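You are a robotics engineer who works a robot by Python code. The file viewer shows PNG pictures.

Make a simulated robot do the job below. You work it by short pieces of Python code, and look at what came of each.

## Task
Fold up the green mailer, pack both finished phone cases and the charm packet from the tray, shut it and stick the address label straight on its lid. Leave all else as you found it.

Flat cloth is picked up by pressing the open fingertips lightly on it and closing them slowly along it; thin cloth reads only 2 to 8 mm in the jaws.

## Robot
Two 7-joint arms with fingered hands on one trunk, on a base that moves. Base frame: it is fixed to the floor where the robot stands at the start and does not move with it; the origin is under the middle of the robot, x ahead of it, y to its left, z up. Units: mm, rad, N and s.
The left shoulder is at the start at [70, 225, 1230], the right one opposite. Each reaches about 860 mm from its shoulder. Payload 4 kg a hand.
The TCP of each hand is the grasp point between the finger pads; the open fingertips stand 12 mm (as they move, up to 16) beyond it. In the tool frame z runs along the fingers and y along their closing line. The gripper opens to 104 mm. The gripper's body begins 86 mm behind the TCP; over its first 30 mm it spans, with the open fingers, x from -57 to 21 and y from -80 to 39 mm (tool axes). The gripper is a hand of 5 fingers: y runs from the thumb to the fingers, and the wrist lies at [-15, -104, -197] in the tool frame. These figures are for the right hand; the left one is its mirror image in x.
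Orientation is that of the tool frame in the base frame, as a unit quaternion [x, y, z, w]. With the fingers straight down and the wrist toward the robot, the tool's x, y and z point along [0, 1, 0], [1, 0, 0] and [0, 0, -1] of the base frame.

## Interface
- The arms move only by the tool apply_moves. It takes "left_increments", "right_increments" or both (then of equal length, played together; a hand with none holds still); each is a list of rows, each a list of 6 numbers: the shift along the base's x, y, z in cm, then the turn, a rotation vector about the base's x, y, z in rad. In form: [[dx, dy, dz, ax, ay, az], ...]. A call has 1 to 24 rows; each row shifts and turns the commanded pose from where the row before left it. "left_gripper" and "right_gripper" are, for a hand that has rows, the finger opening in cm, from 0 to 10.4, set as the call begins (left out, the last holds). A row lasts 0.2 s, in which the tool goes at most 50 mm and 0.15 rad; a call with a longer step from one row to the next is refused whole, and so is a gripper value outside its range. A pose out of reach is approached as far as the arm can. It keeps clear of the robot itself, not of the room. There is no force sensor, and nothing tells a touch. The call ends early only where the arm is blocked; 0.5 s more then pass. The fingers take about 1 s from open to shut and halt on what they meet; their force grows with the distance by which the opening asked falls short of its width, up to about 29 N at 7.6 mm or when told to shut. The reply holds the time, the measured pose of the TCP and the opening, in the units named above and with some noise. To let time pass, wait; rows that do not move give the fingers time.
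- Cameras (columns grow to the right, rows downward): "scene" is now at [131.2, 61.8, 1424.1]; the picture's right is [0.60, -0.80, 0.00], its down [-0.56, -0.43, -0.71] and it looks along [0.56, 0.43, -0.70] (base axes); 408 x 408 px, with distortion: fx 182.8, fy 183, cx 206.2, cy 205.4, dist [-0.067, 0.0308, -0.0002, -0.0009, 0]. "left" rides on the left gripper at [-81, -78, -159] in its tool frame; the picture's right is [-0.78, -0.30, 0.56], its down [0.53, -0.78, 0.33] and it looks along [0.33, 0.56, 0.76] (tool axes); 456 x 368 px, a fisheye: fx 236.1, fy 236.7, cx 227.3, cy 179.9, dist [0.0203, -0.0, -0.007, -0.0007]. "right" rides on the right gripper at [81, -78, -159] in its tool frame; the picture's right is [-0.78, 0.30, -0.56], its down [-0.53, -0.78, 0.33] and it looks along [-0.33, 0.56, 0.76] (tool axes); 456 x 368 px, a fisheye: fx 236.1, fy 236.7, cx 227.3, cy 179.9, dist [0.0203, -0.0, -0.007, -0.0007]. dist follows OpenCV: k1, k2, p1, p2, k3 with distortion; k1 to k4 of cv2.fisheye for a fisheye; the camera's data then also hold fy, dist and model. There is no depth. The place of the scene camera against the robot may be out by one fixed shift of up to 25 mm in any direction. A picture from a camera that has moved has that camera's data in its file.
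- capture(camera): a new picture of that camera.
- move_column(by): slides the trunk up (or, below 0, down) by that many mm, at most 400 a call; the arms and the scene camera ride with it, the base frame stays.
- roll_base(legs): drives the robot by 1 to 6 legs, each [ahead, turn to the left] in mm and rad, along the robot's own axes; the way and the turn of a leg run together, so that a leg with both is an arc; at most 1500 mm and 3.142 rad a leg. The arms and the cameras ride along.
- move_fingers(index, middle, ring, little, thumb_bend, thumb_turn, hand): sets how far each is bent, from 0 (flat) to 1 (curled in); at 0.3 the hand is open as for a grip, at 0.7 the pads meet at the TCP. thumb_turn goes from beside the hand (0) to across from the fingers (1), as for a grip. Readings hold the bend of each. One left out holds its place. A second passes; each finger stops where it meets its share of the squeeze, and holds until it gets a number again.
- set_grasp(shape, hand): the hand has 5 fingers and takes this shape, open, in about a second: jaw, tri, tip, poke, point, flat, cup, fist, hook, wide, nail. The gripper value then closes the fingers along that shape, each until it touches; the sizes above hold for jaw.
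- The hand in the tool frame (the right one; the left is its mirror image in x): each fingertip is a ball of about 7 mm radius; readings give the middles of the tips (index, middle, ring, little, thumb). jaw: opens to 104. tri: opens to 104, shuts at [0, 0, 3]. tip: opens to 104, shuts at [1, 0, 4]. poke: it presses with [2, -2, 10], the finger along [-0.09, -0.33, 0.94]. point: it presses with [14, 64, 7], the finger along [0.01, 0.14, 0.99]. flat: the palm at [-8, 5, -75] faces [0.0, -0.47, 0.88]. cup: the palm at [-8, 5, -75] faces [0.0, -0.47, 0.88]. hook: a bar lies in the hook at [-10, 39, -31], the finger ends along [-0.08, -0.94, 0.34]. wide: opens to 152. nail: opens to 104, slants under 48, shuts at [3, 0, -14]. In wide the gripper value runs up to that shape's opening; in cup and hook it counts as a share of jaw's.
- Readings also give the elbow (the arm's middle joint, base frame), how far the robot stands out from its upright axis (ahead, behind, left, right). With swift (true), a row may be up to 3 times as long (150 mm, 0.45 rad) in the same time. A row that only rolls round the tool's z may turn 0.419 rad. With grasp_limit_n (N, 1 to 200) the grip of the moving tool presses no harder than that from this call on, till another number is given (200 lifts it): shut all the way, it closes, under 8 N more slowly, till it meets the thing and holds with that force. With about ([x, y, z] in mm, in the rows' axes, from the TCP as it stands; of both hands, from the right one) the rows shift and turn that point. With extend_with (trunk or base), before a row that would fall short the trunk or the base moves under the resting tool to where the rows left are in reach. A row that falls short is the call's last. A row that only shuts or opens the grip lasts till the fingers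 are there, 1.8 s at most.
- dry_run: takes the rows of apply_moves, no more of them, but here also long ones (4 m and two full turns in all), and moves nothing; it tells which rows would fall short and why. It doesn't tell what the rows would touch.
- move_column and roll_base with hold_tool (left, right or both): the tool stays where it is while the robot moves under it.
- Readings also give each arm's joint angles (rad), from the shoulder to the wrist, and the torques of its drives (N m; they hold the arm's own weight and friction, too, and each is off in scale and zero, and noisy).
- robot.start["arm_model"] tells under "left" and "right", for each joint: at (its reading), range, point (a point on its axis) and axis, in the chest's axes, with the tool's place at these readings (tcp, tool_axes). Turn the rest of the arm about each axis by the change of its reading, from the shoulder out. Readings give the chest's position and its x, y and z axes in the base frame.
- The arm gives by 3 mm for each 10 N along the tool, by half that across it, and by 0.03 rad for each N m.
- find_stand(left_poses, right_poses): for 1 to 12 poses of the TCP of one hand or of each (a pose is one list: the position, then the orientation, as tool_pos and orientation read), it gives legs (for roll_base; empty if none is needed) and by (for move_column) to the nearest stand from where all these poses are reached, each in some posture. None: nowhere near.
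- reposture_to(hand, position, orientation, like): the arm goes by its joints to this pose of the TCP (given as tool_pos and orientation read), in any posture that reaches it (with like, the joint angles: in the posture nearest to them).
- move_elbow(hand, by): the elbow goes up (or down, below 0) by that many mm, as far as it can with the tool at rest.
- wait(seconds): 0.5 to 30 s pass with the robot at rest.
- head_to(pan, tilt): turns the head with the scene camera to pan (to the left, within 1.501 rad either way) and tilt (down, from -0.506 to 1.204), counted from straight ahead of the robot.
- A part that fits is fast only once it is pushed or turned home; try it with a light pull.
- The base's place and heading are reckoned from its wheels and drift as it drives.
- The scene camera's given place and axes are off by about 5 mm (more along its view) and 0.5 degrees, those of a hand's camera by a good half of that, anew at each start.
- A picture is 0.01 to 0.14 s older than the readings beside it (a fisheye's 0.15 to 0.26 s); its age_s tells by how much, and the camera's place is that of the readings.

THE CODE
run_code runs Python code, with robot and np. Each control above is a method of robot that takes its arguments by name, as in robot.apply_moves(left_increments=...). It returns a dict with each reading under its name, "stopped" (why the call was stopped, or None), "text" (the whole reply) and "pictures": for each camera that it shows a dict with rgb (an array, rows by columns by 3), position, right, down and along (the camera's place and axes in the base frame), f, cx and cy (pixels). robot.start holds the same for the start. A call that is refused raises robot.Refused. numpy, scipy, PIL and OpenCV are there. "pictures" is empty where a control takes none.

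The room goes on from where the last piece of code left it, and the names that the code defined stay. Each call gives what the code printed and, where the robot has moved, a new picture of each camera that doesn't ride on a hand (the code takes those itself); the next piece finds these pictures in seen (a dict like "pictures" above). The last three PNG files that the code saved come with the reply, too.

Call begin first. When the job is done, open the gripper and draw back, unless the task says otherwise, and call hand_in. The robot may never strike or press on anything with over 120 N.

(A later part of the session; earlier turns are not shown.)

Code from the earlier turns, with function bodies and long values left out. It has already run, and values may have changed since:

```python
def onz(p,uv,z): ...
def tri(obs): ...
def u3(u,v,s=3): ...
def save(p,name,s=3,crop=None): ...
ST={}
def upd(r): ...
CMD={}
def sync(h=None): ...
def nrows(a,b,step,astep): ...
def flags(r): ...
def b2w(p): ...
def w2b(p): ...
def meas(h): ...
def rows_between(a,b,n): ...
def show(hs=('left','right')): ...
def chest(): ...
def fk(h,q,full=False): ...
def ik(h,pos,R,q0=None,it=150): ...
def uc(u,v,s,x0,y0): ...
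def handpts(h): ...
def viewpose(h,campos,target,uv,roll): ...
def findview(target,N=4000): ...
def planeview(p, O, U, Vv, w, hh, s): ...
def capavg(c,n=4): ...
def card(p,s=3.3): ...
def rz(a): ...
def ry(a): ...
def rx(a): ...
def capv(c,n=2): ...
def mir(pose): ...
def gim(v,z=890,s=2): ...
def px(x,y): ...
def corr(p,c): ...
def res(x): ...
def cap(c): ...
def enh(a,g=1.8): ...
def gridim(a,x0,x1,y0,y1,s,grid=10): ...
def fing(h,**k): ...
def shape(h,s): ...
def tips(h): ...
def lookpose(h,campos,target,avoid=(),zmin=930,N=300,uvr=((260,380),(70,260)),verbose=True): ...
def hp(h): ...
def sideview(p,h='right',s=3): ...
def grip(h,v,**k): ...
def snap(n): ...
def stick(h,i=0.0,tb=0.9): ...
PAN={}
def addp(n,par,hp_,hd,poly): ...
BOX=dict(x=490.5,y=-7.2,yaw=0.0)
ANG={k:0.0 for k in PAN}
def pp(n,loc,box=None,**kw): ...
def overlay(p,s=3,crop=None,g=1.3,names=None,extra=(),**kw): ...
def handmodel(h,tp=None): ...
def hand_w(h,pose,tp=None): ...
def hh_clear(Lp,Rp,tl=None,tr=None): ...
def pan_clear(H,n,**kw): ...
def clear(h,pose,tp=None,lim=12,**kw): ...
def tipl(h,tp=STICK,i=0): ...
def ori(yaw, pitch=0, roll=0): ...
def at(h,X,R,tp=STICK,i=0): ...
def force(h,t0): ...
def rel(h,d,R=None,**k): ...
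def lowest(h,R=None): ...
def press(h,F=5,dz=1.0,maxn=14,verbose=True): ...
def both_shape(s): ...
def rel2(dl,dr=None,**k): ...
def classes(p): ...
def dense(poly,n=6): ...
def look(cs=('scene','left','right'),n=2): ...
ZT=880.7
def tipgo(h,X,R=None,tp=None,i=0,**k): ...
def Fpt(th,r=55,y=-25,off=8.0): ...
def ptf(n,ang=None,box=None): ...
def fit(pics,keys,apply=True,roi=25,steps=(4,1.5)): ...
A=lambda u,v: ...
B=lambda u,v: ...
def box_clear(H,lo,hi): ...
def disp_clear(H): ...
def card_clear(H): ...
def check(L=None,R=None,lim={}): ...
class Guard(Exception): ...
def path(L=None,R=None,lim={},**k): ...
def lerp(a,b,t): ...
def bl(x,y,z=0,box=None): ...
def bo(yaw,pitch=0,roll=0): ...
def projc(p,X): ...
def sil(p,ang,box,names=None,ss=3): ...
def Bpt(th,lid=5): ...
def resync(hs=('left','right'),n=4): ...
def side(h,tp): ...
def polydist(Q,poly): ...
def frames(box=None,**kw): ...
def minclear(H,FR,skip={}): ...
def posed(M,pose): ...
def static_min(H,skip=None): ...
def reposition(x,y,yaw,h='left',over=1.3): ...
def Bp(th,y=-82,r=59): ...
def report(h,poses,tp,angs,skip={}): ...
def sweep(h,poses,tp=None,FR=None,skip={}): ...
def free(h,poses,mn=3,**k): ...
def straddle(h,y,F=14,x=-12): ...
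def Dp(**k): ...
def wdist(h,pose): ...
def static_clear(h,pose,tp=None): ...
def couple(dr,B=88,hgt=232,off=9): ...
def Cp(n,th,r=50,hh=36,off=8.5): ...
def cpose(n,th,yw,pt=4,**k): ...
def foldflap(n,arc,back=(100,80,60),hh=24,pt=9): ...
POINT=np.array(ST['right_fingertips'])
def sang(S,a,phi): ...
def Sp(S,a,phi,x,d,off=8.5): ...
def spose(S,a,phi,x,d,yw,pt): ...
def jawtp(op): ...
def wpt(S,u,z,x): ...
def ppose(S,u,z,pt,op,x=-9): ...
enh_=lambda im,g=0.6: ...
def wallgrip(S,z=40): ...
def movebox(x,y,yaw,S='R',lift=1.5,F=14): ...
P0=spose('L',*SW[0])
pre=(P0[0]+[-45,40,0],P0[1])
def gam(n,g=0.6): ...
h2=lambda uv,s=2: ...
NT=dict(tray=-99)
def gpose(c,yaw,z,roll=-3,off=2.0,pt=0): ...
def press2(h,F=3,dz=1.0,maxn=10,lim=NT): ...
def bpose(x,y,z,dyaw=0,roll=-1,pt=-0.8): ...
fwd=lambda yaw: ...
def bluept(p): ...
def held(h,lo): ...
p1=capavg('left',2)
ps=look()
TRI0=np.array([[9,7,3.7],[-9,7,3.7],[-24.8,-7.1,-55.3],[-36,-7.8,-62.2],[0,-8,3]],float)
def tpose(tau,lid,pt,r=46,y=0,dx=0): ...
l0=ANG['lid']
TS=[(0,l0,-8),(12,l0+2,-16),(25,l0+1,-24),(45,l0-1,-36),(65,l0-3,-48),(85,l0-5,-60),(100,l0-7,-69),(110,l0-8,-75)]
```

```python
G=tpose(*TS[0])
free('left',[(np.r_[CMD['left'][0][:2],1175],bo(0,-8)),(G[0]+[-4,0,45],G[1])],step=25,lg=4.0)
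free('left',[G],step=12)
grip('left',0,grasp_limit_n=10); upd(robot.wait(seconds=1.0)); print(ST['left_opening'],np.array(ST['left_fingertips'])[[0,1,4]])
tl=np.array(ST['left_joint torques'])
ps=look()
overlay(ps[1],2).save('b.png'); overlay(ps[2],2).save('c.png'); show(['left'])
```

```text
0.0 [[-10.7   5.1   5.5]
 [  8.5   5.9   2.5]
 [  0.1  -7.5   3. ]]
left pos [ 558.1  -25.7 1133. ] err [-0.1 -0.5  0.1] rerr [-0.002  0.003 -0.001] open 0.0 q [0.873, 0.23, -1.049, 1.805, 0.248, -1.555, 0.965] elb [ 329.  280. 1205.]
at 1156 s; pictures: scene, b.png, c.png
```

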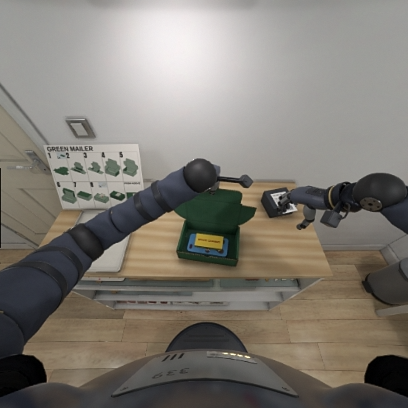

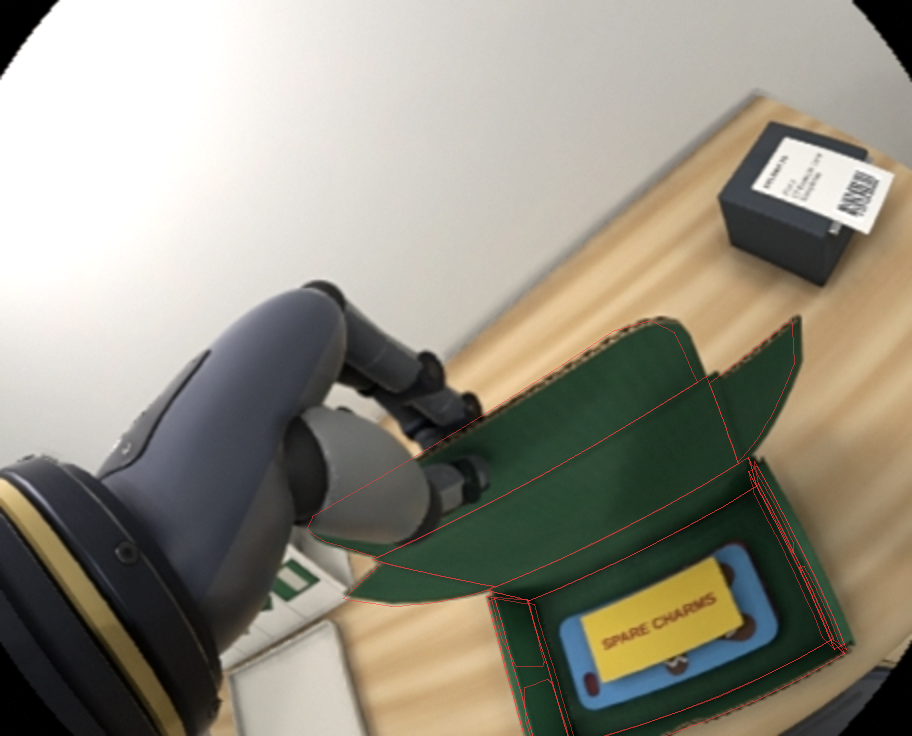

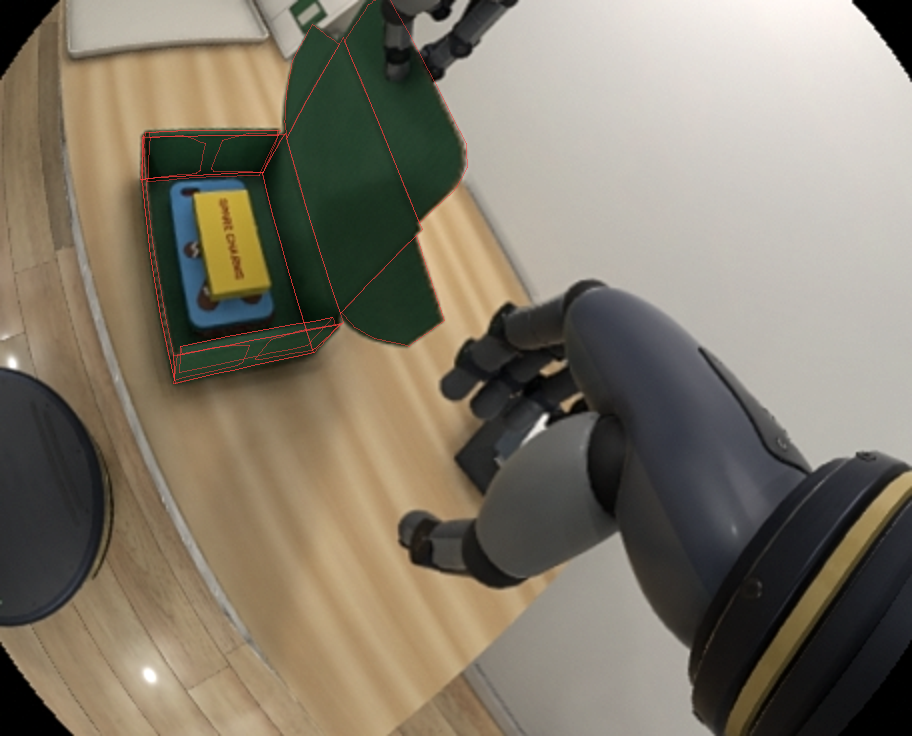

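```python
for s in TS[1:4]:
    path(L=[tpose(*s)],step=5,astep=0.05); print(s,(meas('left')[0]-CMD['left'][0]).round(1),force('left',tl).round(1),np.array(ST['left_fingertips'])[[0,1,4]].round(1).tolist())
ANG.update(T=TS[3][0],lid=TS[3][1])
ps=look()
overlay(ps[1],2).save('b.png'); overlay(ps[2],2).save('c.png'); show(['left'])
```

```text
(12, np.float64(5.138330824760237), -16) [-0.2 -0.1  1.4] [-1.1  0.6  2. ] [[-10.7, 5.1, 5.5], [8.5, 5.9, 2.5], [0.1, -7.5, 3.0]]
(25, np.float64(4.138330824760237), -24) [ 0.  -0.2  1.8] [ 0.2 -0.3  4. ] [[-10.7, 5.1, 5.5], [8.5, 5.9, 2.5], [0.1, -7.5, 3.0]]
(45, np.float64(2.1383308247602364), -36) [-2.6 -1.2  6.6] [ 3.3 -2.2  9.3] [[-9.3, 6.2, 5.8], [8.5, 5.9, 2.5], [1.5, -7.0, 2.3]]
left pos [ 524.4  -21.6 1126.8] err [-2.6 -1.1  6.4] rerr [-0.007 -0.007  0.   ] open 0.0 q [0.665, 0.368, -1.265, 2.026, -0.438, -1.361, 1.244] elb [ 268.  321. 1158.]
at 1160 s; pictures: scene, b.png, c.png
```

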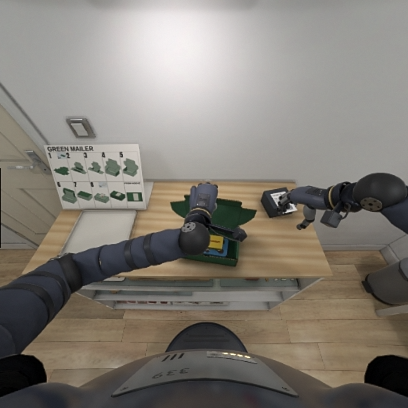

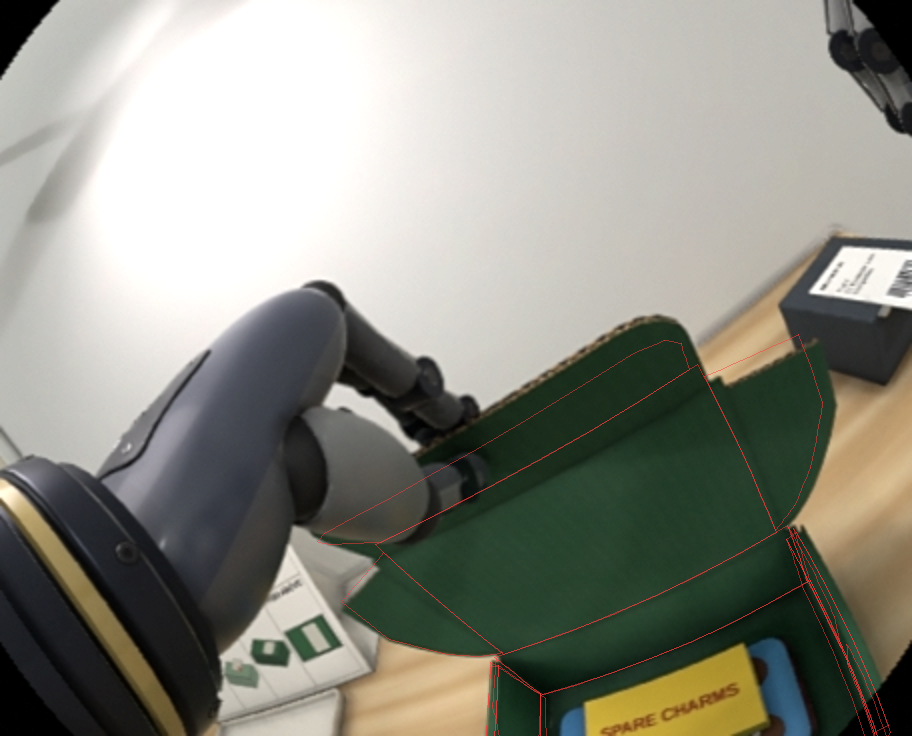

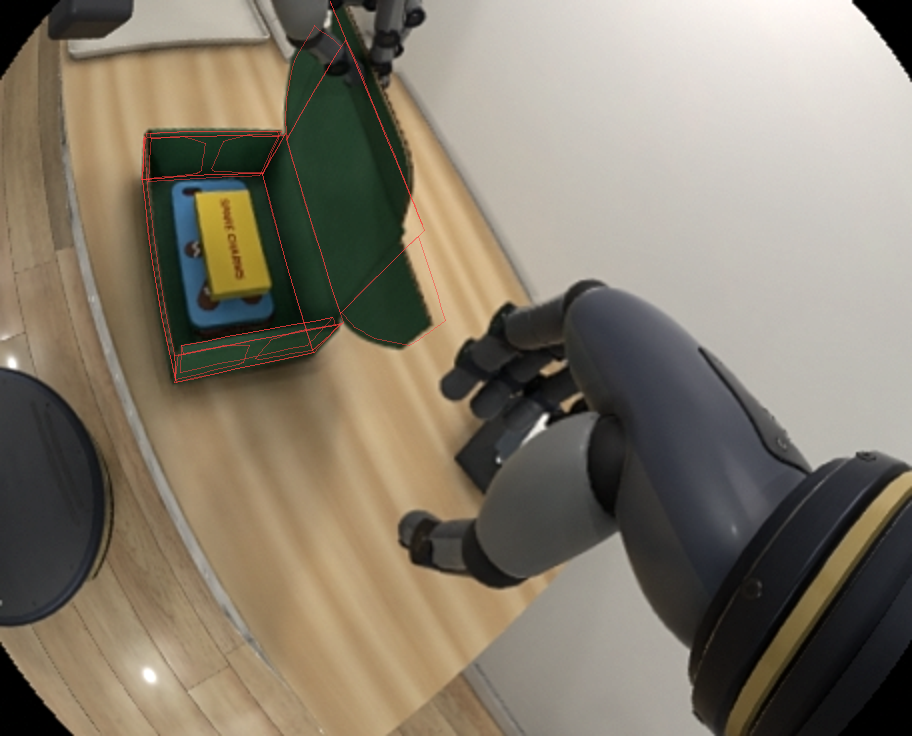

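```python
for s in [(55,l0-2,-44),(65,l0-3,-51),(75,l0-4,-57),(85,l0-5,-63)]:
    path(L=[tpose(*s)],step=4,astep=0.05); e=meas('left')[0]-CMD['left'][0]; print(s,e.round(1),force('left',tl).round(1),np.array(ST['left_fingertips'])[[0,1,4]].round(1).tolist())
    if np.linalg.norm(e)>12: break
ANG.update(T=s[0],lid=s[1])
ps=look()
overlay(ps[1],2).save('b.png'); overlay(ps[2],2).save('c.png'); show(['left'])
```

```text
(55, np.float64(1.1383308247602364), -44) [-2.   0.1  6.7] [ 6.8 -3.5  8.9] [[-8.6, 4.9, 5.0], [9.2, 7.2, 2.7], [1.2, -7.0, 1.9]]
(65, np.float64(0.1383308247602364), -51) [-2.5 -0.1  7.2] [ 9.4 -3.7  8.5] [[-11.0, 5.9, 5.8], [9.3, 7.5, 4.8], [0.1, -6.1, 2.0]]
(75, np.float64(-0.8616691752397636), -57) [-2.2  0.1  4.9] [10.6 -4.4  6.7] [[-11.0, 5.9, 5.8], [8.9, 6.1, 3.1], [0.2, -6.7, 1.8]]
(85, np.float64(-1.8616691752397636), -63) [-1.2 -0.7  4.9] [10.6 -4.7  6.2] [[-10.6, 5.6, 4.6], [8.9, 6.1, 3.1], [0.2, -6.7, 1.8]]
left pos [ 519.9  -20.3 1098.3] err [-1.3 -0.6  4.5] rerr [-0.004 -0.004 -0.001] open 0.2 q [0.524, 0.386, -1.436, 1.778, -1.22, -1.243, 1.728] elb [ 227.  327. 1135.]
at 1165 s; pictures: scene, b.png, c.png
```

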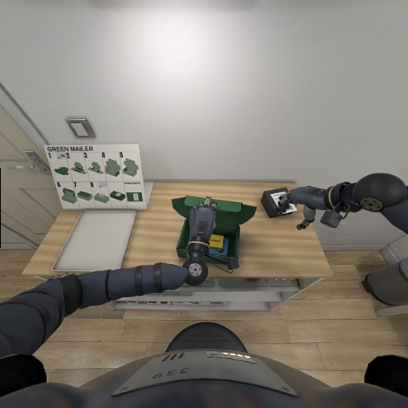

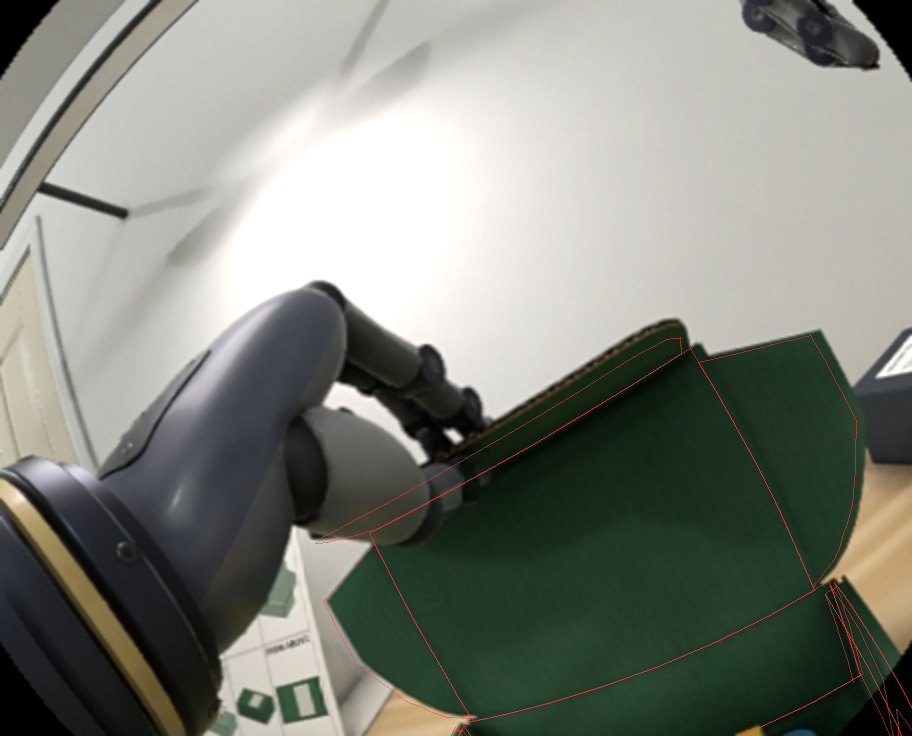

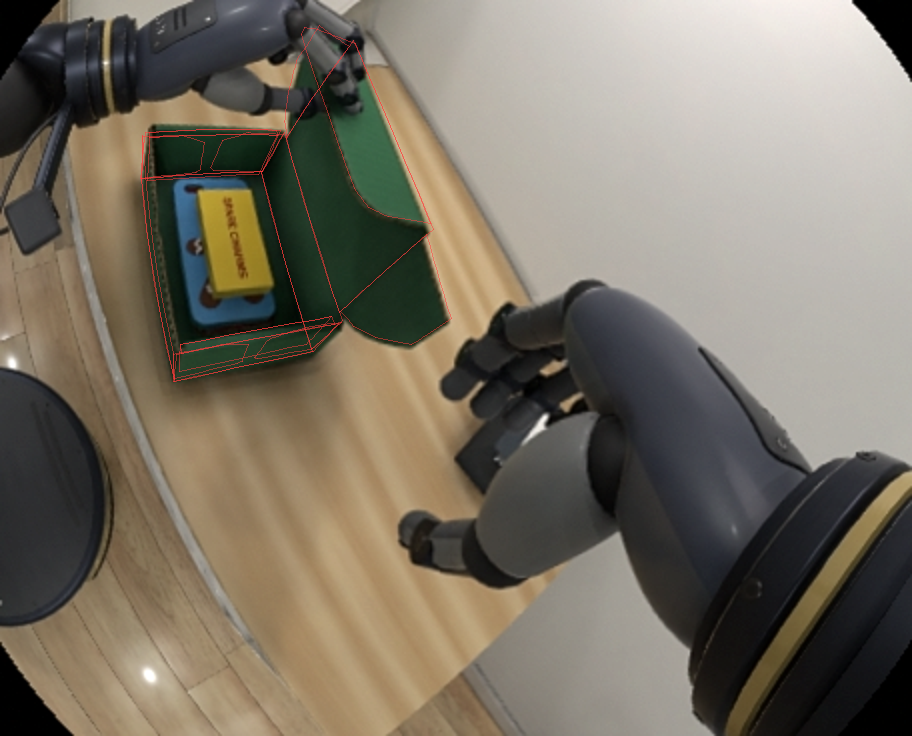

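```python
S2=[(86,l0+3,-69),(94,l0+6,-76),(102,l0+8,-82),(110,l0+9,-88)]
report('left',[tpose(*s) for s in S2],TRI0,[dict(T=s[0],lid=s[1]) for s in S2],skip={'T':list(range(len(handmodel('left',side('left',TRI0)))))})
for s in S2:
    path(L=[tpose(*s)],step=4,astep=0.05); e=meas('left')[0]-CMD['left'][0]; print(s,e.round(1),np.array(ST['left_fingertips'])[[0,1,4]].round(1).tolist())
    if np.linalg.norm(e)>12: break
ANG.update(T=s[0],lid=s[1])
ps=look()
overlay(ps[1],2).save('b.png'); overlay(ps[2],2).save('c.png'); show(['left'])
```

```text
{'T': 86, 'lid': np.float64(6.138330824760237)} pan 35.7 ('lid', 9) stat 146.9 hh 192 [ 0.27  0.34 -1.21  1.72 -1.56 -1.08  1.81] 0.0
{'T': 94, 'lid': np.float64(9.138330824760237)} pan 35.2 ('lid', 24) stat 114.4 hh 195 [ 0.31  0.33 -1.31  1.59 -1.7  -1.21  1.97] 0.0
{'T': 102, 'lid': np.float64(11.138330824760237)} pan 34.6 ('lid', 9) stat 85.4 hh 198 [ 0.35  0.3  -1.37  1.46 -1.8  -1.32  2.09] 0.0
{'T': 110, 'lid': np.float64(12.138330824760237)} pan 33.4 ('lid', 9) stat 56.1 hh 201 [ 0.38  0.26 -1.41  1.31 -1.88 -1.44  2.2 ] 0.0
(86, np.float64(6.138330824760237), -69) [-1.3 -0.5  2.8] [[-10.2, 4.7, 4.7], [8.9, 6.1, 3.1], [0.2, -7.6, 3.6]]
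(94, np.float64(9.138330824760237), -76) [-2.2  1.1  4.5] [[-10.2, 4.7, 4.7], [8.9, 6.1, 3.1], [1.0, -9.1, 2.6]]
(102, np.float64(11.138330824760237), -82) [-0.7  1.5  4.1] [[-10.2, 4.7, 4.7], [8.9, 6.1, 3.1], [1.0, -9.1, 2.6]]
(110, np.float64(12.138330824760237), -88) [-1.3 -0.2  5.6] [[-10.2, 4.7, 4.7], [7.4, 6.0, 3.6], [1.0, -9.1, 2.6]]
left pos [ 491.   -15.6 1067.5] err [-1.4 -0.2  5.5] rerr [-0.009 -0.011 -0.007] open 0.0 q [0.48, 0.269, -1.576, 1.326, -1.758, -1.543, 2.173] elb [ 218.  293. 1118.]
at 1170 s; pictures: scene, b.png, c.png
```

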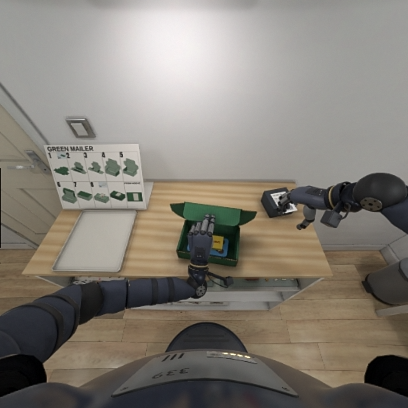

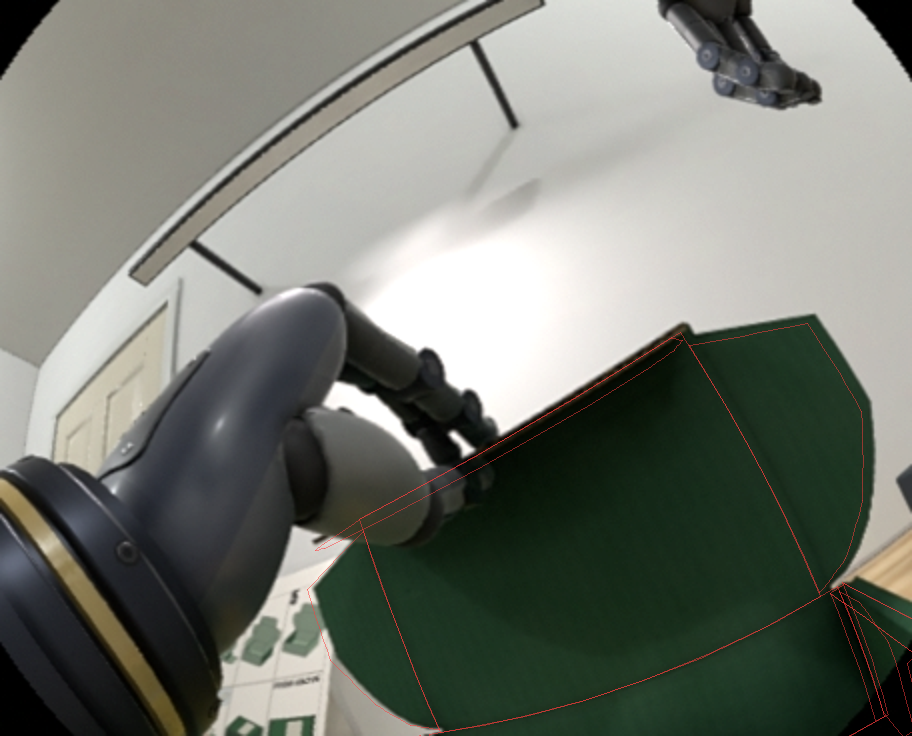

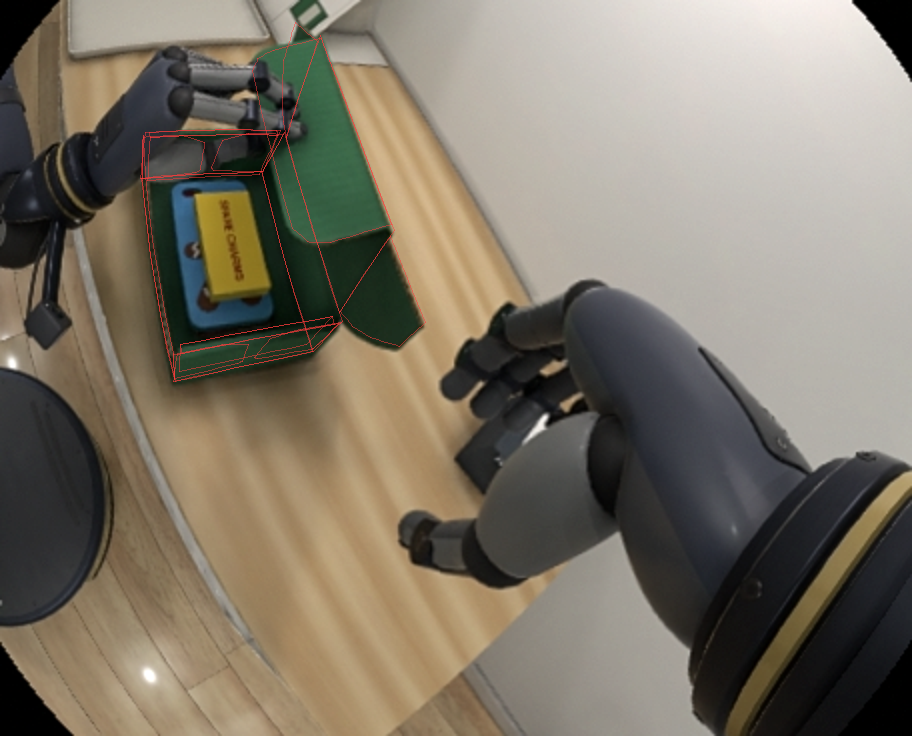

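```python
path(L=[tpose(116,l0+8,-90)],step=4,astep=0.05)
path(L=[tpose(100,l0+6,-80),tpose(86,l0+3,-72),tpose(76,l0+1,-66)],step=5,astep=0.05)
print((meas('left')[0]-CMD['left'][0]).round(1))
grip('left',4.0,grasp_limit_n=200); upd(robot.wait(seconds=0.6))
rel('left',CMD['left'][1].apply([0,0,-55]),step=15)
ANG.update(T=76,lid=l0+1)
ps=look(); fit([ps[0],ps[2]],['x','y','yaw','B','lid','T'])
overlay(ps[0],4,(120,160,300,310)).save('a.png'); overlay(ps[1],2).save('b.png'); overlay(ps[2],2).save('c.png'); show(['left'])
```

```text
[-0.1 -0.8  1.6]
fit 2590 -> 2397 {'x': 478.6, 'y': -14.3, 'yaw': -0.163, 'B': 85.0, 'lid': 5.0, 'T': 79.1}
left pos [ 458.7   -9.1 1119.3] err [ 0.6  1.2 -0.1] rerr [-0.001 -0.002  0.002] open 40.1 q [0.443, 0.443, -1.494, 1.953, -1.335, -1.346, 1.649] elb [ 202.  346. 1130.]
at 1177 s; pictures: scene, a.png, b.png, c.png
```

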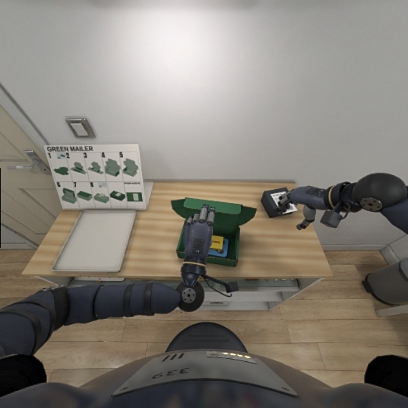

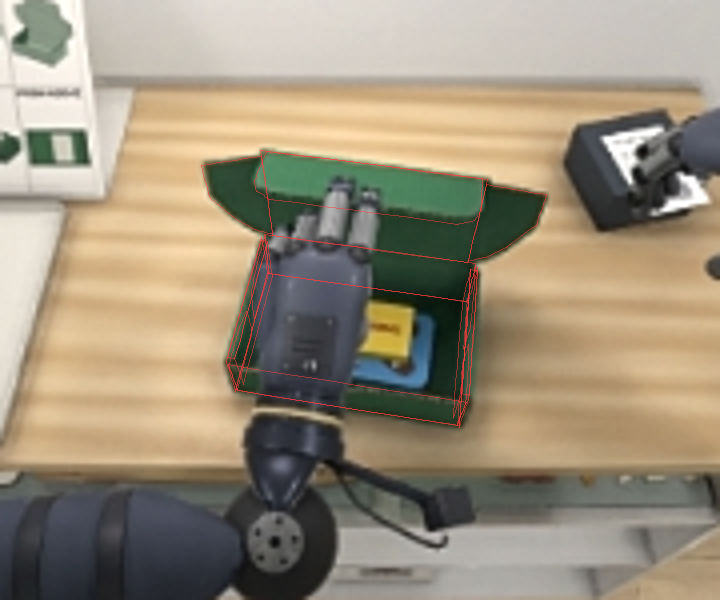

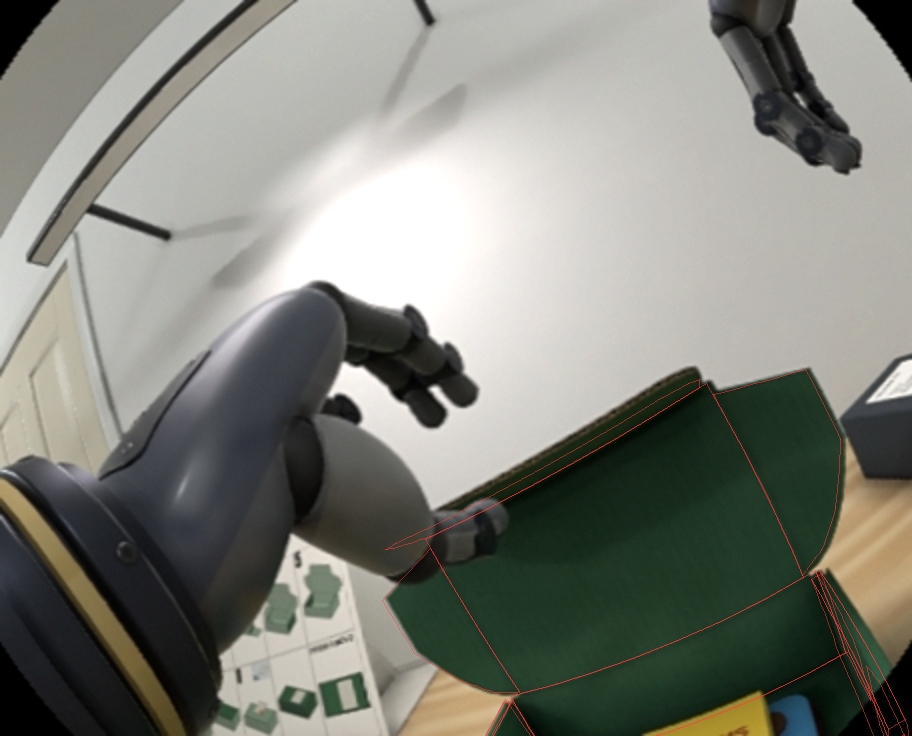

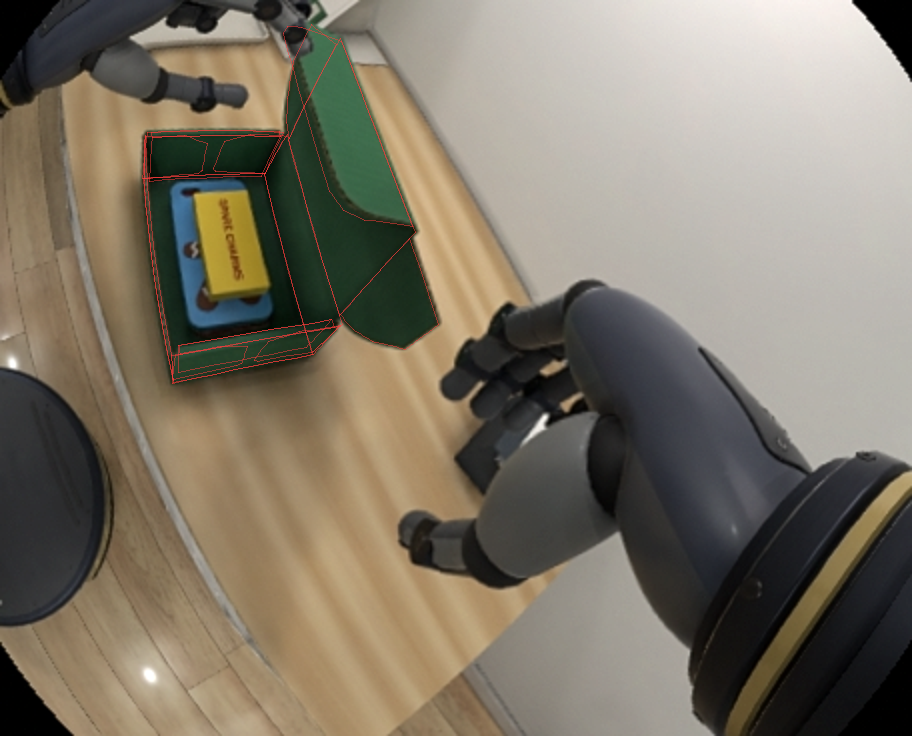

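```python
fit(ps[1:],['lid','T'],roi=15)
free('left',[(np.array([440,130,1110.]),ori(-30,-55)),(np.array([470,250,1070.]),ori(-70,-45))],step=30)
free('right',[(np.array([440,-230,1060.]),ori(60,0))],step=30)
r=upd(robot.move_column(by=-125,hold_tool='both')); resync(); print(chest()[0])
shape('left','jaw'); robot.wait(seconds=0.7); shape('left','point'); grip('right',0); upd(robot.wait(seconds=1.0)); show()
def Dp(n,th,h=62,r=44,off=8.3,**k):
    s=1 if n=='DL' else -1
    return pp(n,[137+h,s*(101.3+r),-off],**{n:th},**k)
def dpose(n,th,yw=84,pt=-45,h=62,r=44,**k):
    hd='left' if n=='DL' else 'right'; s=-1 if hd=='left' else 1
    return at(hd,Dp(n,th,h,r,**k),bo(yw*s,pt),POINT)
DA=[(-18,86),(4,86),(30,86),(60,85),(90,82),(110,78),(126,74)]
report('left',[dpose('DL',*a) for a in DA],POINT,[{'DL':max(a[0],4)} for a in DA]); print([round(wdist('left',dpose('DL',*a))) for a in DA])
def ridge(S,z,x=-32):
    s=1 if S=='L' else -1
    return (bl(x,s*108,z),bo(-90*s,0,0))
print(clear('right',ridge('R',79),lim=40))
```

```text
fit 3681 -> 2942 {'lid': 4.5, 'T': 74.0}
[   0.964   -2.661 1281.3  ]
left pos [ 471.4  248.9 1070.1] err [ 0.9  0.  -0.6] rerr [0. 0. 0.] open 0.0 q [0.084, 0.946, -0.012, 1.761, -0.855, 1.1, 1.854] elb [ 105.  487. 1088.]
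right pos [ 439.  -231.3 1060.3] err [-0.  -0.1 -0.2] rerr [0. 0. 0.] open 0.2 q [0.686, 1.157, -0.606, 2.129, 1.527, -1.215, -0.272] elb [ 173. -525. 1179.]
{'DL': 4} pan 15.9 ('DL', 9) stat 51.1 hh 343 [ 1.16  0.23 -0.97  0.05 -0.76  1.8   1.13] 8.0
{'DL': 4} pan 0.0 ('DL', 9) stat 64.1 hh 345 [ 1.07  0.43 -1.14  0.43 -0.55  1.64  1.23] 0.0
{'DL': 30} pan 0.0 ('DL', 9) stat 74.8 hh 340 [ 1.01  0.55 -1.15  0.69 -0.51  1.53  1.27] 0.0
{'DL': 60} pan -0.0 ('DL', 9) stat 75.0 hh 325 [ 0.92  0.64 -1.09  0.92 -0.55  1.41  1.33] 0.0
{'DL': 90} pan 0.0 ('DL', 9) stat 75.0 hh 304 [ 0.8   0.69 -0.97  1.11 -0.62  1.27  1.4 ] 0.0
{'DL': 110} pan -0.0 ('DL', 9) stat 75.0 hh 289 [ 0.71  0.7  -0.88  1.24 -0.69  1.15  1.47] 0.0
{'DL': 126} pan -0.0 ('DL', 9) stat 75.1 hh 278 [ 0.64  0.7  -0.81  1.34 -0.75  1.05  1.52] 0.0
[645, 633, 616, 591, 564, 543, 527]
{'F': (26.7, 9), 'T': (34.3, 57), 'FR': (5.0, 9), 'BR': (21.0, 39), 'OR': (1.7, 24), 'GR': (-0.8, 9), 'IR': (-0.8, 9)}
at 1193 s; pictures: scene
```

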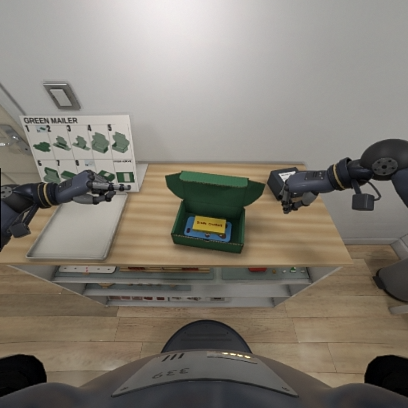

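```python
r=upd(robot.move_column(by=-50,hold_tool='both')); resync()
ps=look(); fit(ps,['x','y','yaw','B','lid','T','DL','DR'],roi=15)
free('right',[ridge('R',150),ridge('R',86)],step=25)
tr=press2('right',11,1.5,12,lim={})
DA=[(-16,80),(4,80),(30,82),(60,83),(90,82),(110,78),(126,74)]
print([round(wdist('left',dpose('DL',*a))) for a in DA])
P0=dpose('DL',*DA[0]); pre=(P0[0]+rz(BOX['yaw']).apply([-8,45,0]),P0[1])
free('left',[(pre[0]+[-30,25,25],pre[1]),pre,P0],step=22,lim=dict(tray=-20))
ps=look()
overlay(ps[0],4,(120,130,300,280)).save('a.png'); overlay(ps[1],2).save('b.png'); overlay(ps[2],2).save('c.png'); show()
```

```text
fit 4351 -> 4238 {'x': 477.0, 'y': -14.8, 'yaw': -0.16, 'B': 85.6, 'lid': 3.6, 'T': 73.3, 'DL': 2.1, 'DR': -14.6}
Traceback (most recent call last):
  File "code154", line 3, in <module>
    free('right',[ridge('R',150),ridge('R',86)],step=25)
    ~~~~^^^^^^^^^^^^^^^^^^^^^^^^^^^^^^^^^^^^^^^^^^^^^^^^
  File "code67", line 13, in free
    if c[0]<mn: raise Guard('mailer '+str(c))
                ^^^^^^^^^^^^^^^^^^^^^^^^^^^^^
Guard: mailer (np.float64(-1.9), 'T', 55, 1, 2, 8)
at 1196 s; pictures: scene
```

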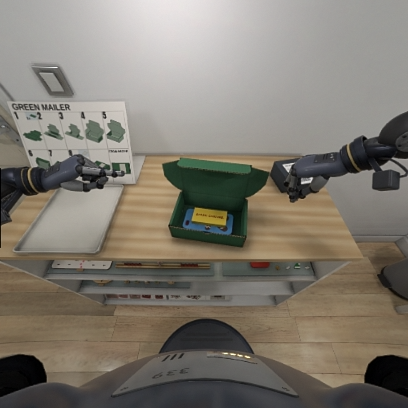

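```python
def ridge(S,z,x=-36,pt=-15):
    s=1 if S=='L' else -1
    return (bl(x,s*109,z),bo(-90*s,pt,0))
a=ridge('R',105)
free('right',[(a[0]+[-5,-60,10],a[1]),a,ridge('R',85)],step=25)
tr=press2('right',11,1.5,12,lim={})
DA=[(-16,80),(4,80),(30,82),(60,83),(90,82),(110,78),(126,74)]
print([round(wdist('left',dpose('DL',*a))) for a in DA])
P0=dpose('DL',*DA[0]); pre=(P0[0]+rz(BOX['yaw']).apply([-8,45,0]),P0[1])
free('left',[(pre[0]+[-30,25,25],pre[1]),pre,P0],step=22,lim=dict(tray=-20))
ps=look()
overlay(ps[0],4,(120,130,300,280)).save('a.png'); overlay(ps[1],2).save('b.png'); overlay(ps[2],2).save('c.png'); show()
```

```text
86.1 [ 84.8  85.1  89.1 100.7  87.9] [-0.7 -0.9  1.6]
84.6 [82.  82.3 86.3 97.9 85.1] [-0.6 -1.5  1.6]
83.1 [80.9 81.1 85.2 96.8 84. ] [-0.3 -0.8  1. ]
81.6 [78.8 79.  83.1 94.7 81.9] [-0.2 -1.5  0.9]
80.1 [77.9 78.2 82.2 93.8 81. ] [ 0.1 -0.7  1. ]
78.6 [77.8 78.1 82.1 93.7 80.9] [-0.8 -1.8  3. ]
77.1 [77.5 78.4 81.8 93.4 80.5] [-0.3 -0.3  6. ]
75.6 [76.9 77.8 81.2 92.8 79.9] [-0.8 -2.   9.8]
74.1 [76.6 77.5 80.9 92.5 80. ] [-0.4  0.1  9.4]
72.6 [76.4 76.5 79.1 90.8 79.8] [-2.8  0.4 11.5]
[602, 591, 580, 563, 542, 521, 504]
left pos [606.9 153.8 966.8] err [-0.4  0.1 -0.6] rerr [-0.002 -0.004 -0.001] open 0.0 q [0.871, 0.464, -0.522, 0.82, -1.026, 1.534, 1.559] elb [ 310.  361. 1053.]
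right pos [ 423.8 -116.3  960.5] err [-0.3  0.4  7.2] rerr [ 0.003 -0.001  0.001] open 0.2 q [0.55, 0.899, -0.672, 2.059, 1.592, -1.061, -0.67] elb [ 195. -477. 1055.]
at 1208 s; pictures: scene, a.png, b.png, c.png
```

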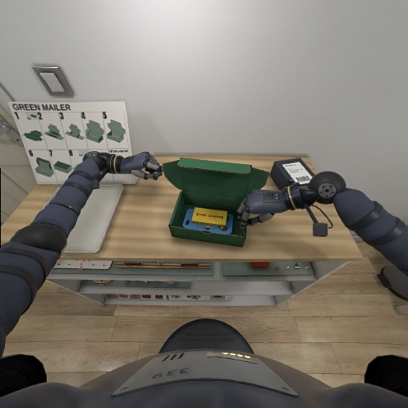

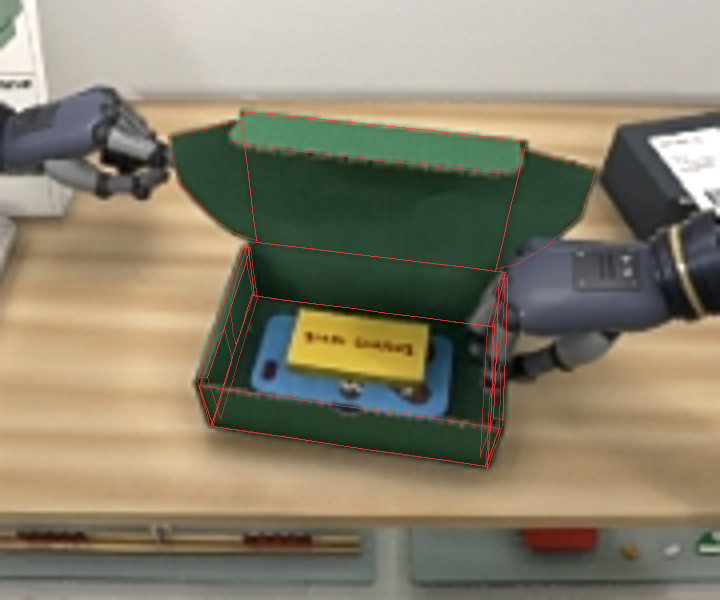

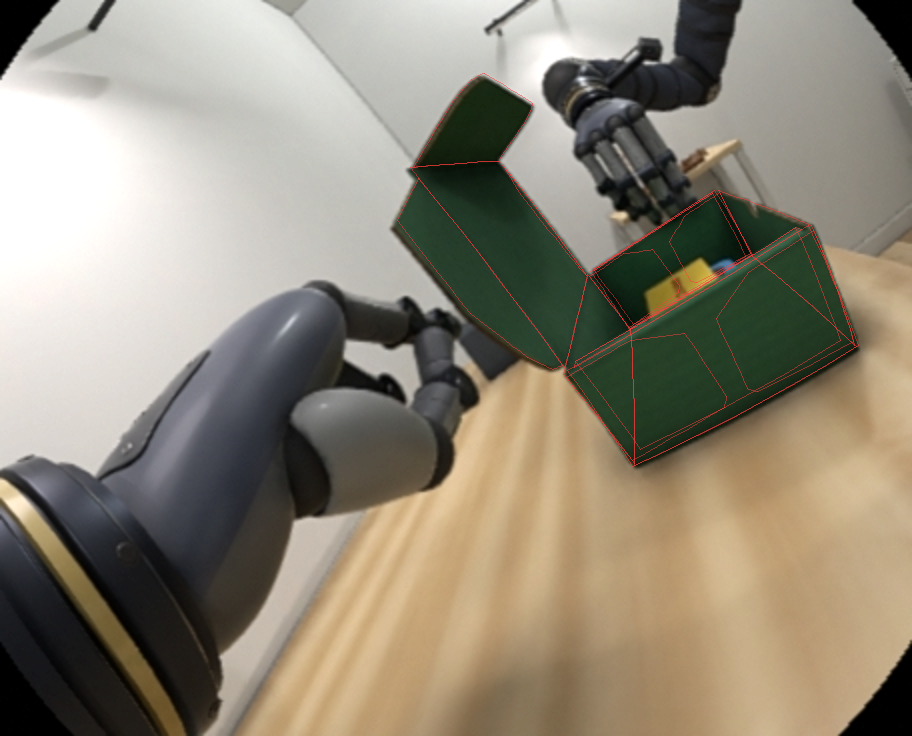

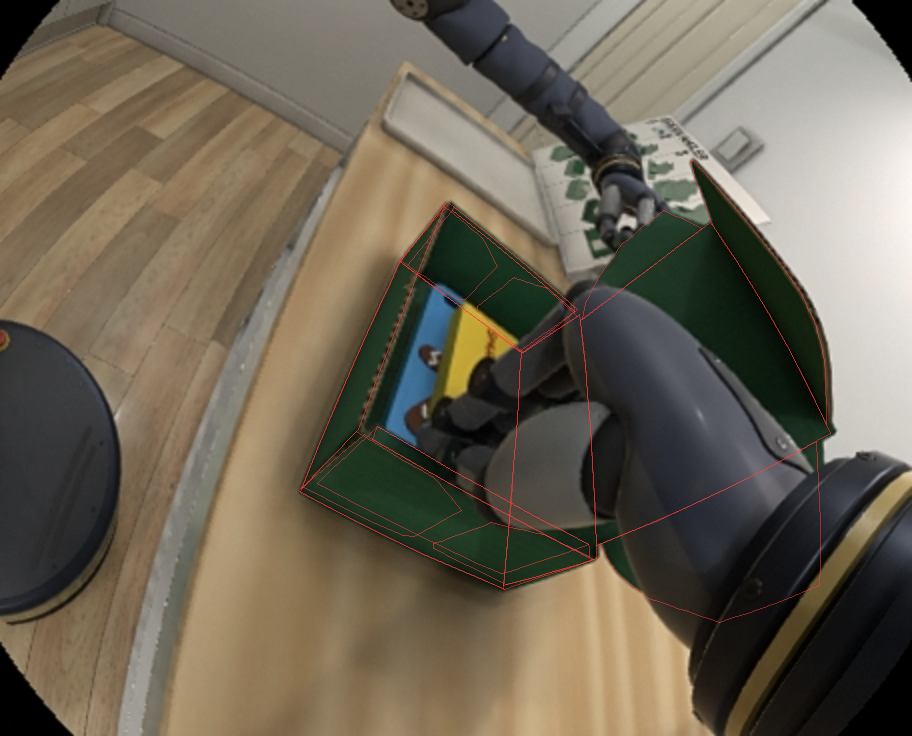

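```python
for a in DA[1:4]:
    path(L=[dpose('DL',*a)],step=5,astep=0.05); print(a,(meas('left')[0]-CMD['left'][0]).round(1),ST['left_fingertips'][0])
ANG['DL']=50
ps=look(); fit(ps[:2],['B','lid','DL'],roi=31)
overlay(ps[0],4,(120,130,300,280)).save('a.png'); overlay(ps[1],2).save('b.png'); overlay(ps[2],2).save('c.png')
```

```text
(4, 80) [-0.9 -0.4 -0.7] [-12.5, 58.8, 2.6]
(30, 82) [-0.5 -1.3  0.9] [-14.1, 63.0, -0.1]
(60, 83) [-0.8 -0.7 -0.2] [-14.1, 63.0, -0.1]
fit 9991 -> 8808 {'B': 89.4, 'lid': 6.9, 'DL': 41.2}
at 1214 s; pictures: scene, a.png, b.png, c.png
```

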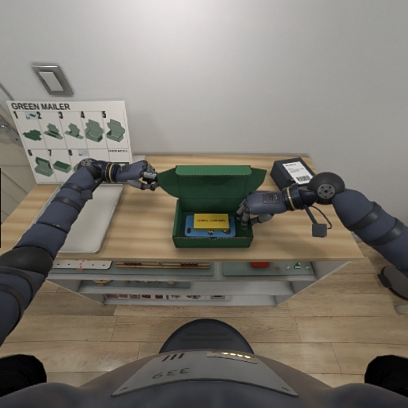

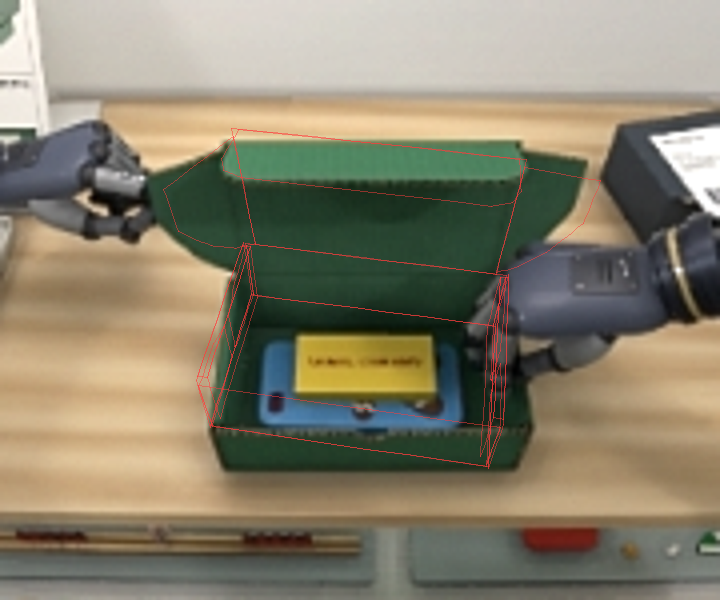

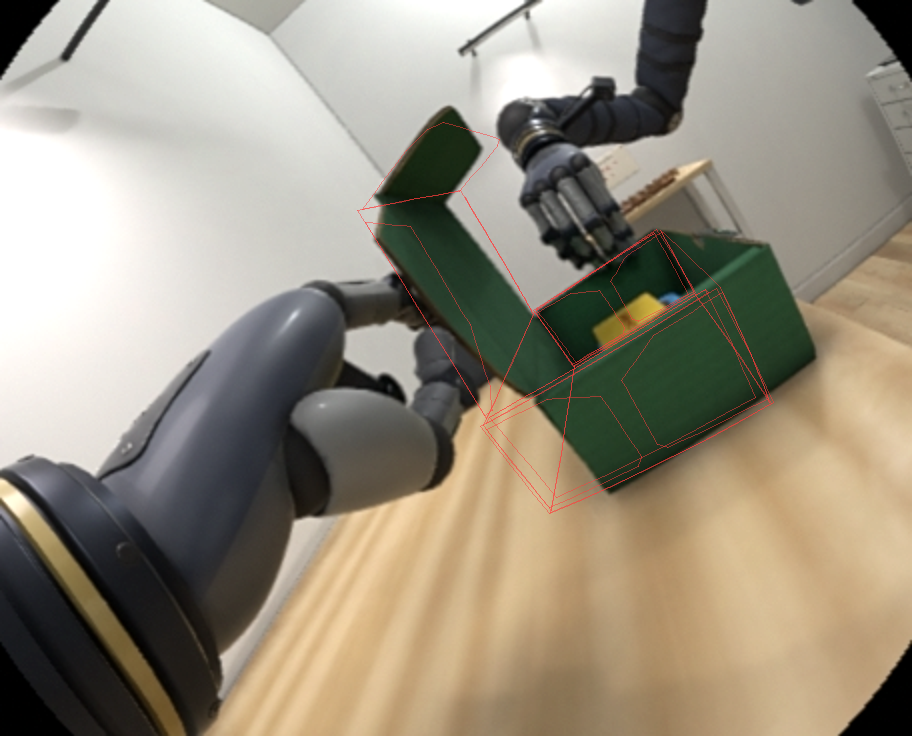

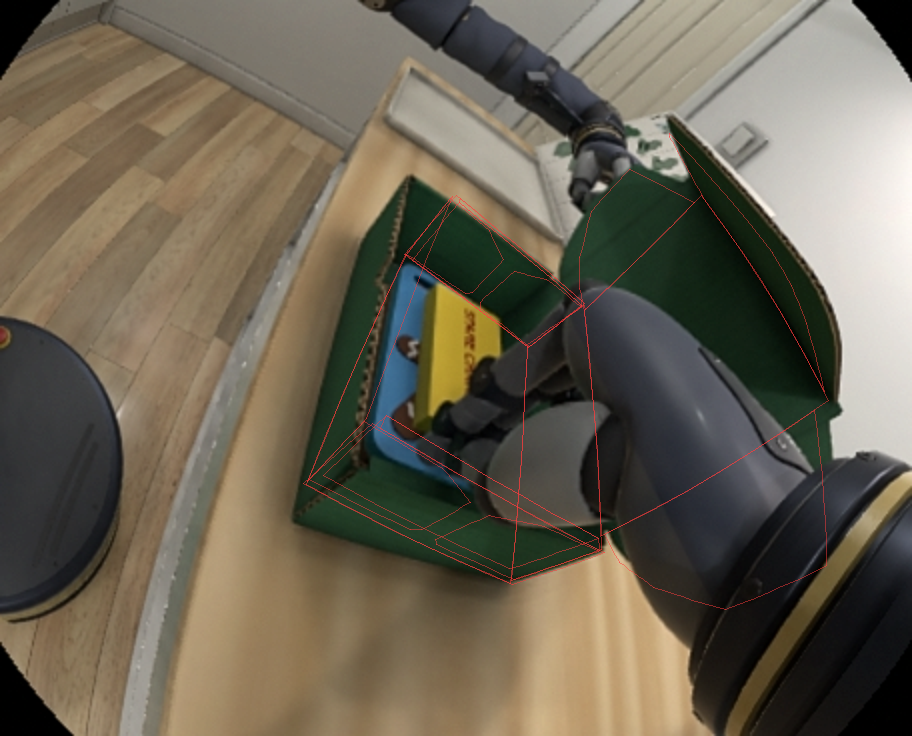

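```python
rel('right',[0,0,28],step=10); rel('right',[-5,-60,15],step=20)
rel('left',[12,45,5],step=12,lim=dict(tray=-20)); rel('left',[-50,40,20],step=20,lim=dict(tray=-20))
BOX.update(x=458,y=-25,yaw=0.0); ANG.update(B=87,lid=3,DL=5)
ps=look(); fit(ps,['x','y','yaw'],roi=41,steps=(6,2)); fit(ps,['x','y','yaw','B','lid','T','DL','DR'],roi=15)
overlay(ps[0],4,(120,130,300,280)).save('a.png'); overlay(ps[1],2).save('b.png'); overlay(ps[2],2).save('c.png'); show()
```

```text
fit 4912 -> 4264 {'x': 458.7, 'y': -20.5, 'yaw': 0.009}
fit 4186 -> 3910 {'x': 457.2, 'y': -20.6, 'yaw': 0.006, 'B': 85.8, 'lid': 3.0, 'T': 74.3, 'DL': 3.5, 'DR': -13.2}
left pos [517.2 234.3 993.9] err [ 0.7 -1.6  0.7] rerr [ 0.001 -0.001 -0.004] open 95.9 q [0.62, 0.735, -0.368, 1.215, -0.901, 1.611, 1.677] elb [ 230.  441. 1039.]
right pos [ 419.7 -175.9  996.9] err [0.5 0.8 0.6] rerr [-0.001 -0.001  0.001] open 0.2 q [0.534, 1.073, -0.548, 2.07, 1.812, -1.11, -0.77] elb [ 169. -516. 1100.]
at 1220 s; pictures: scene, a.png, b.png, c.png
```

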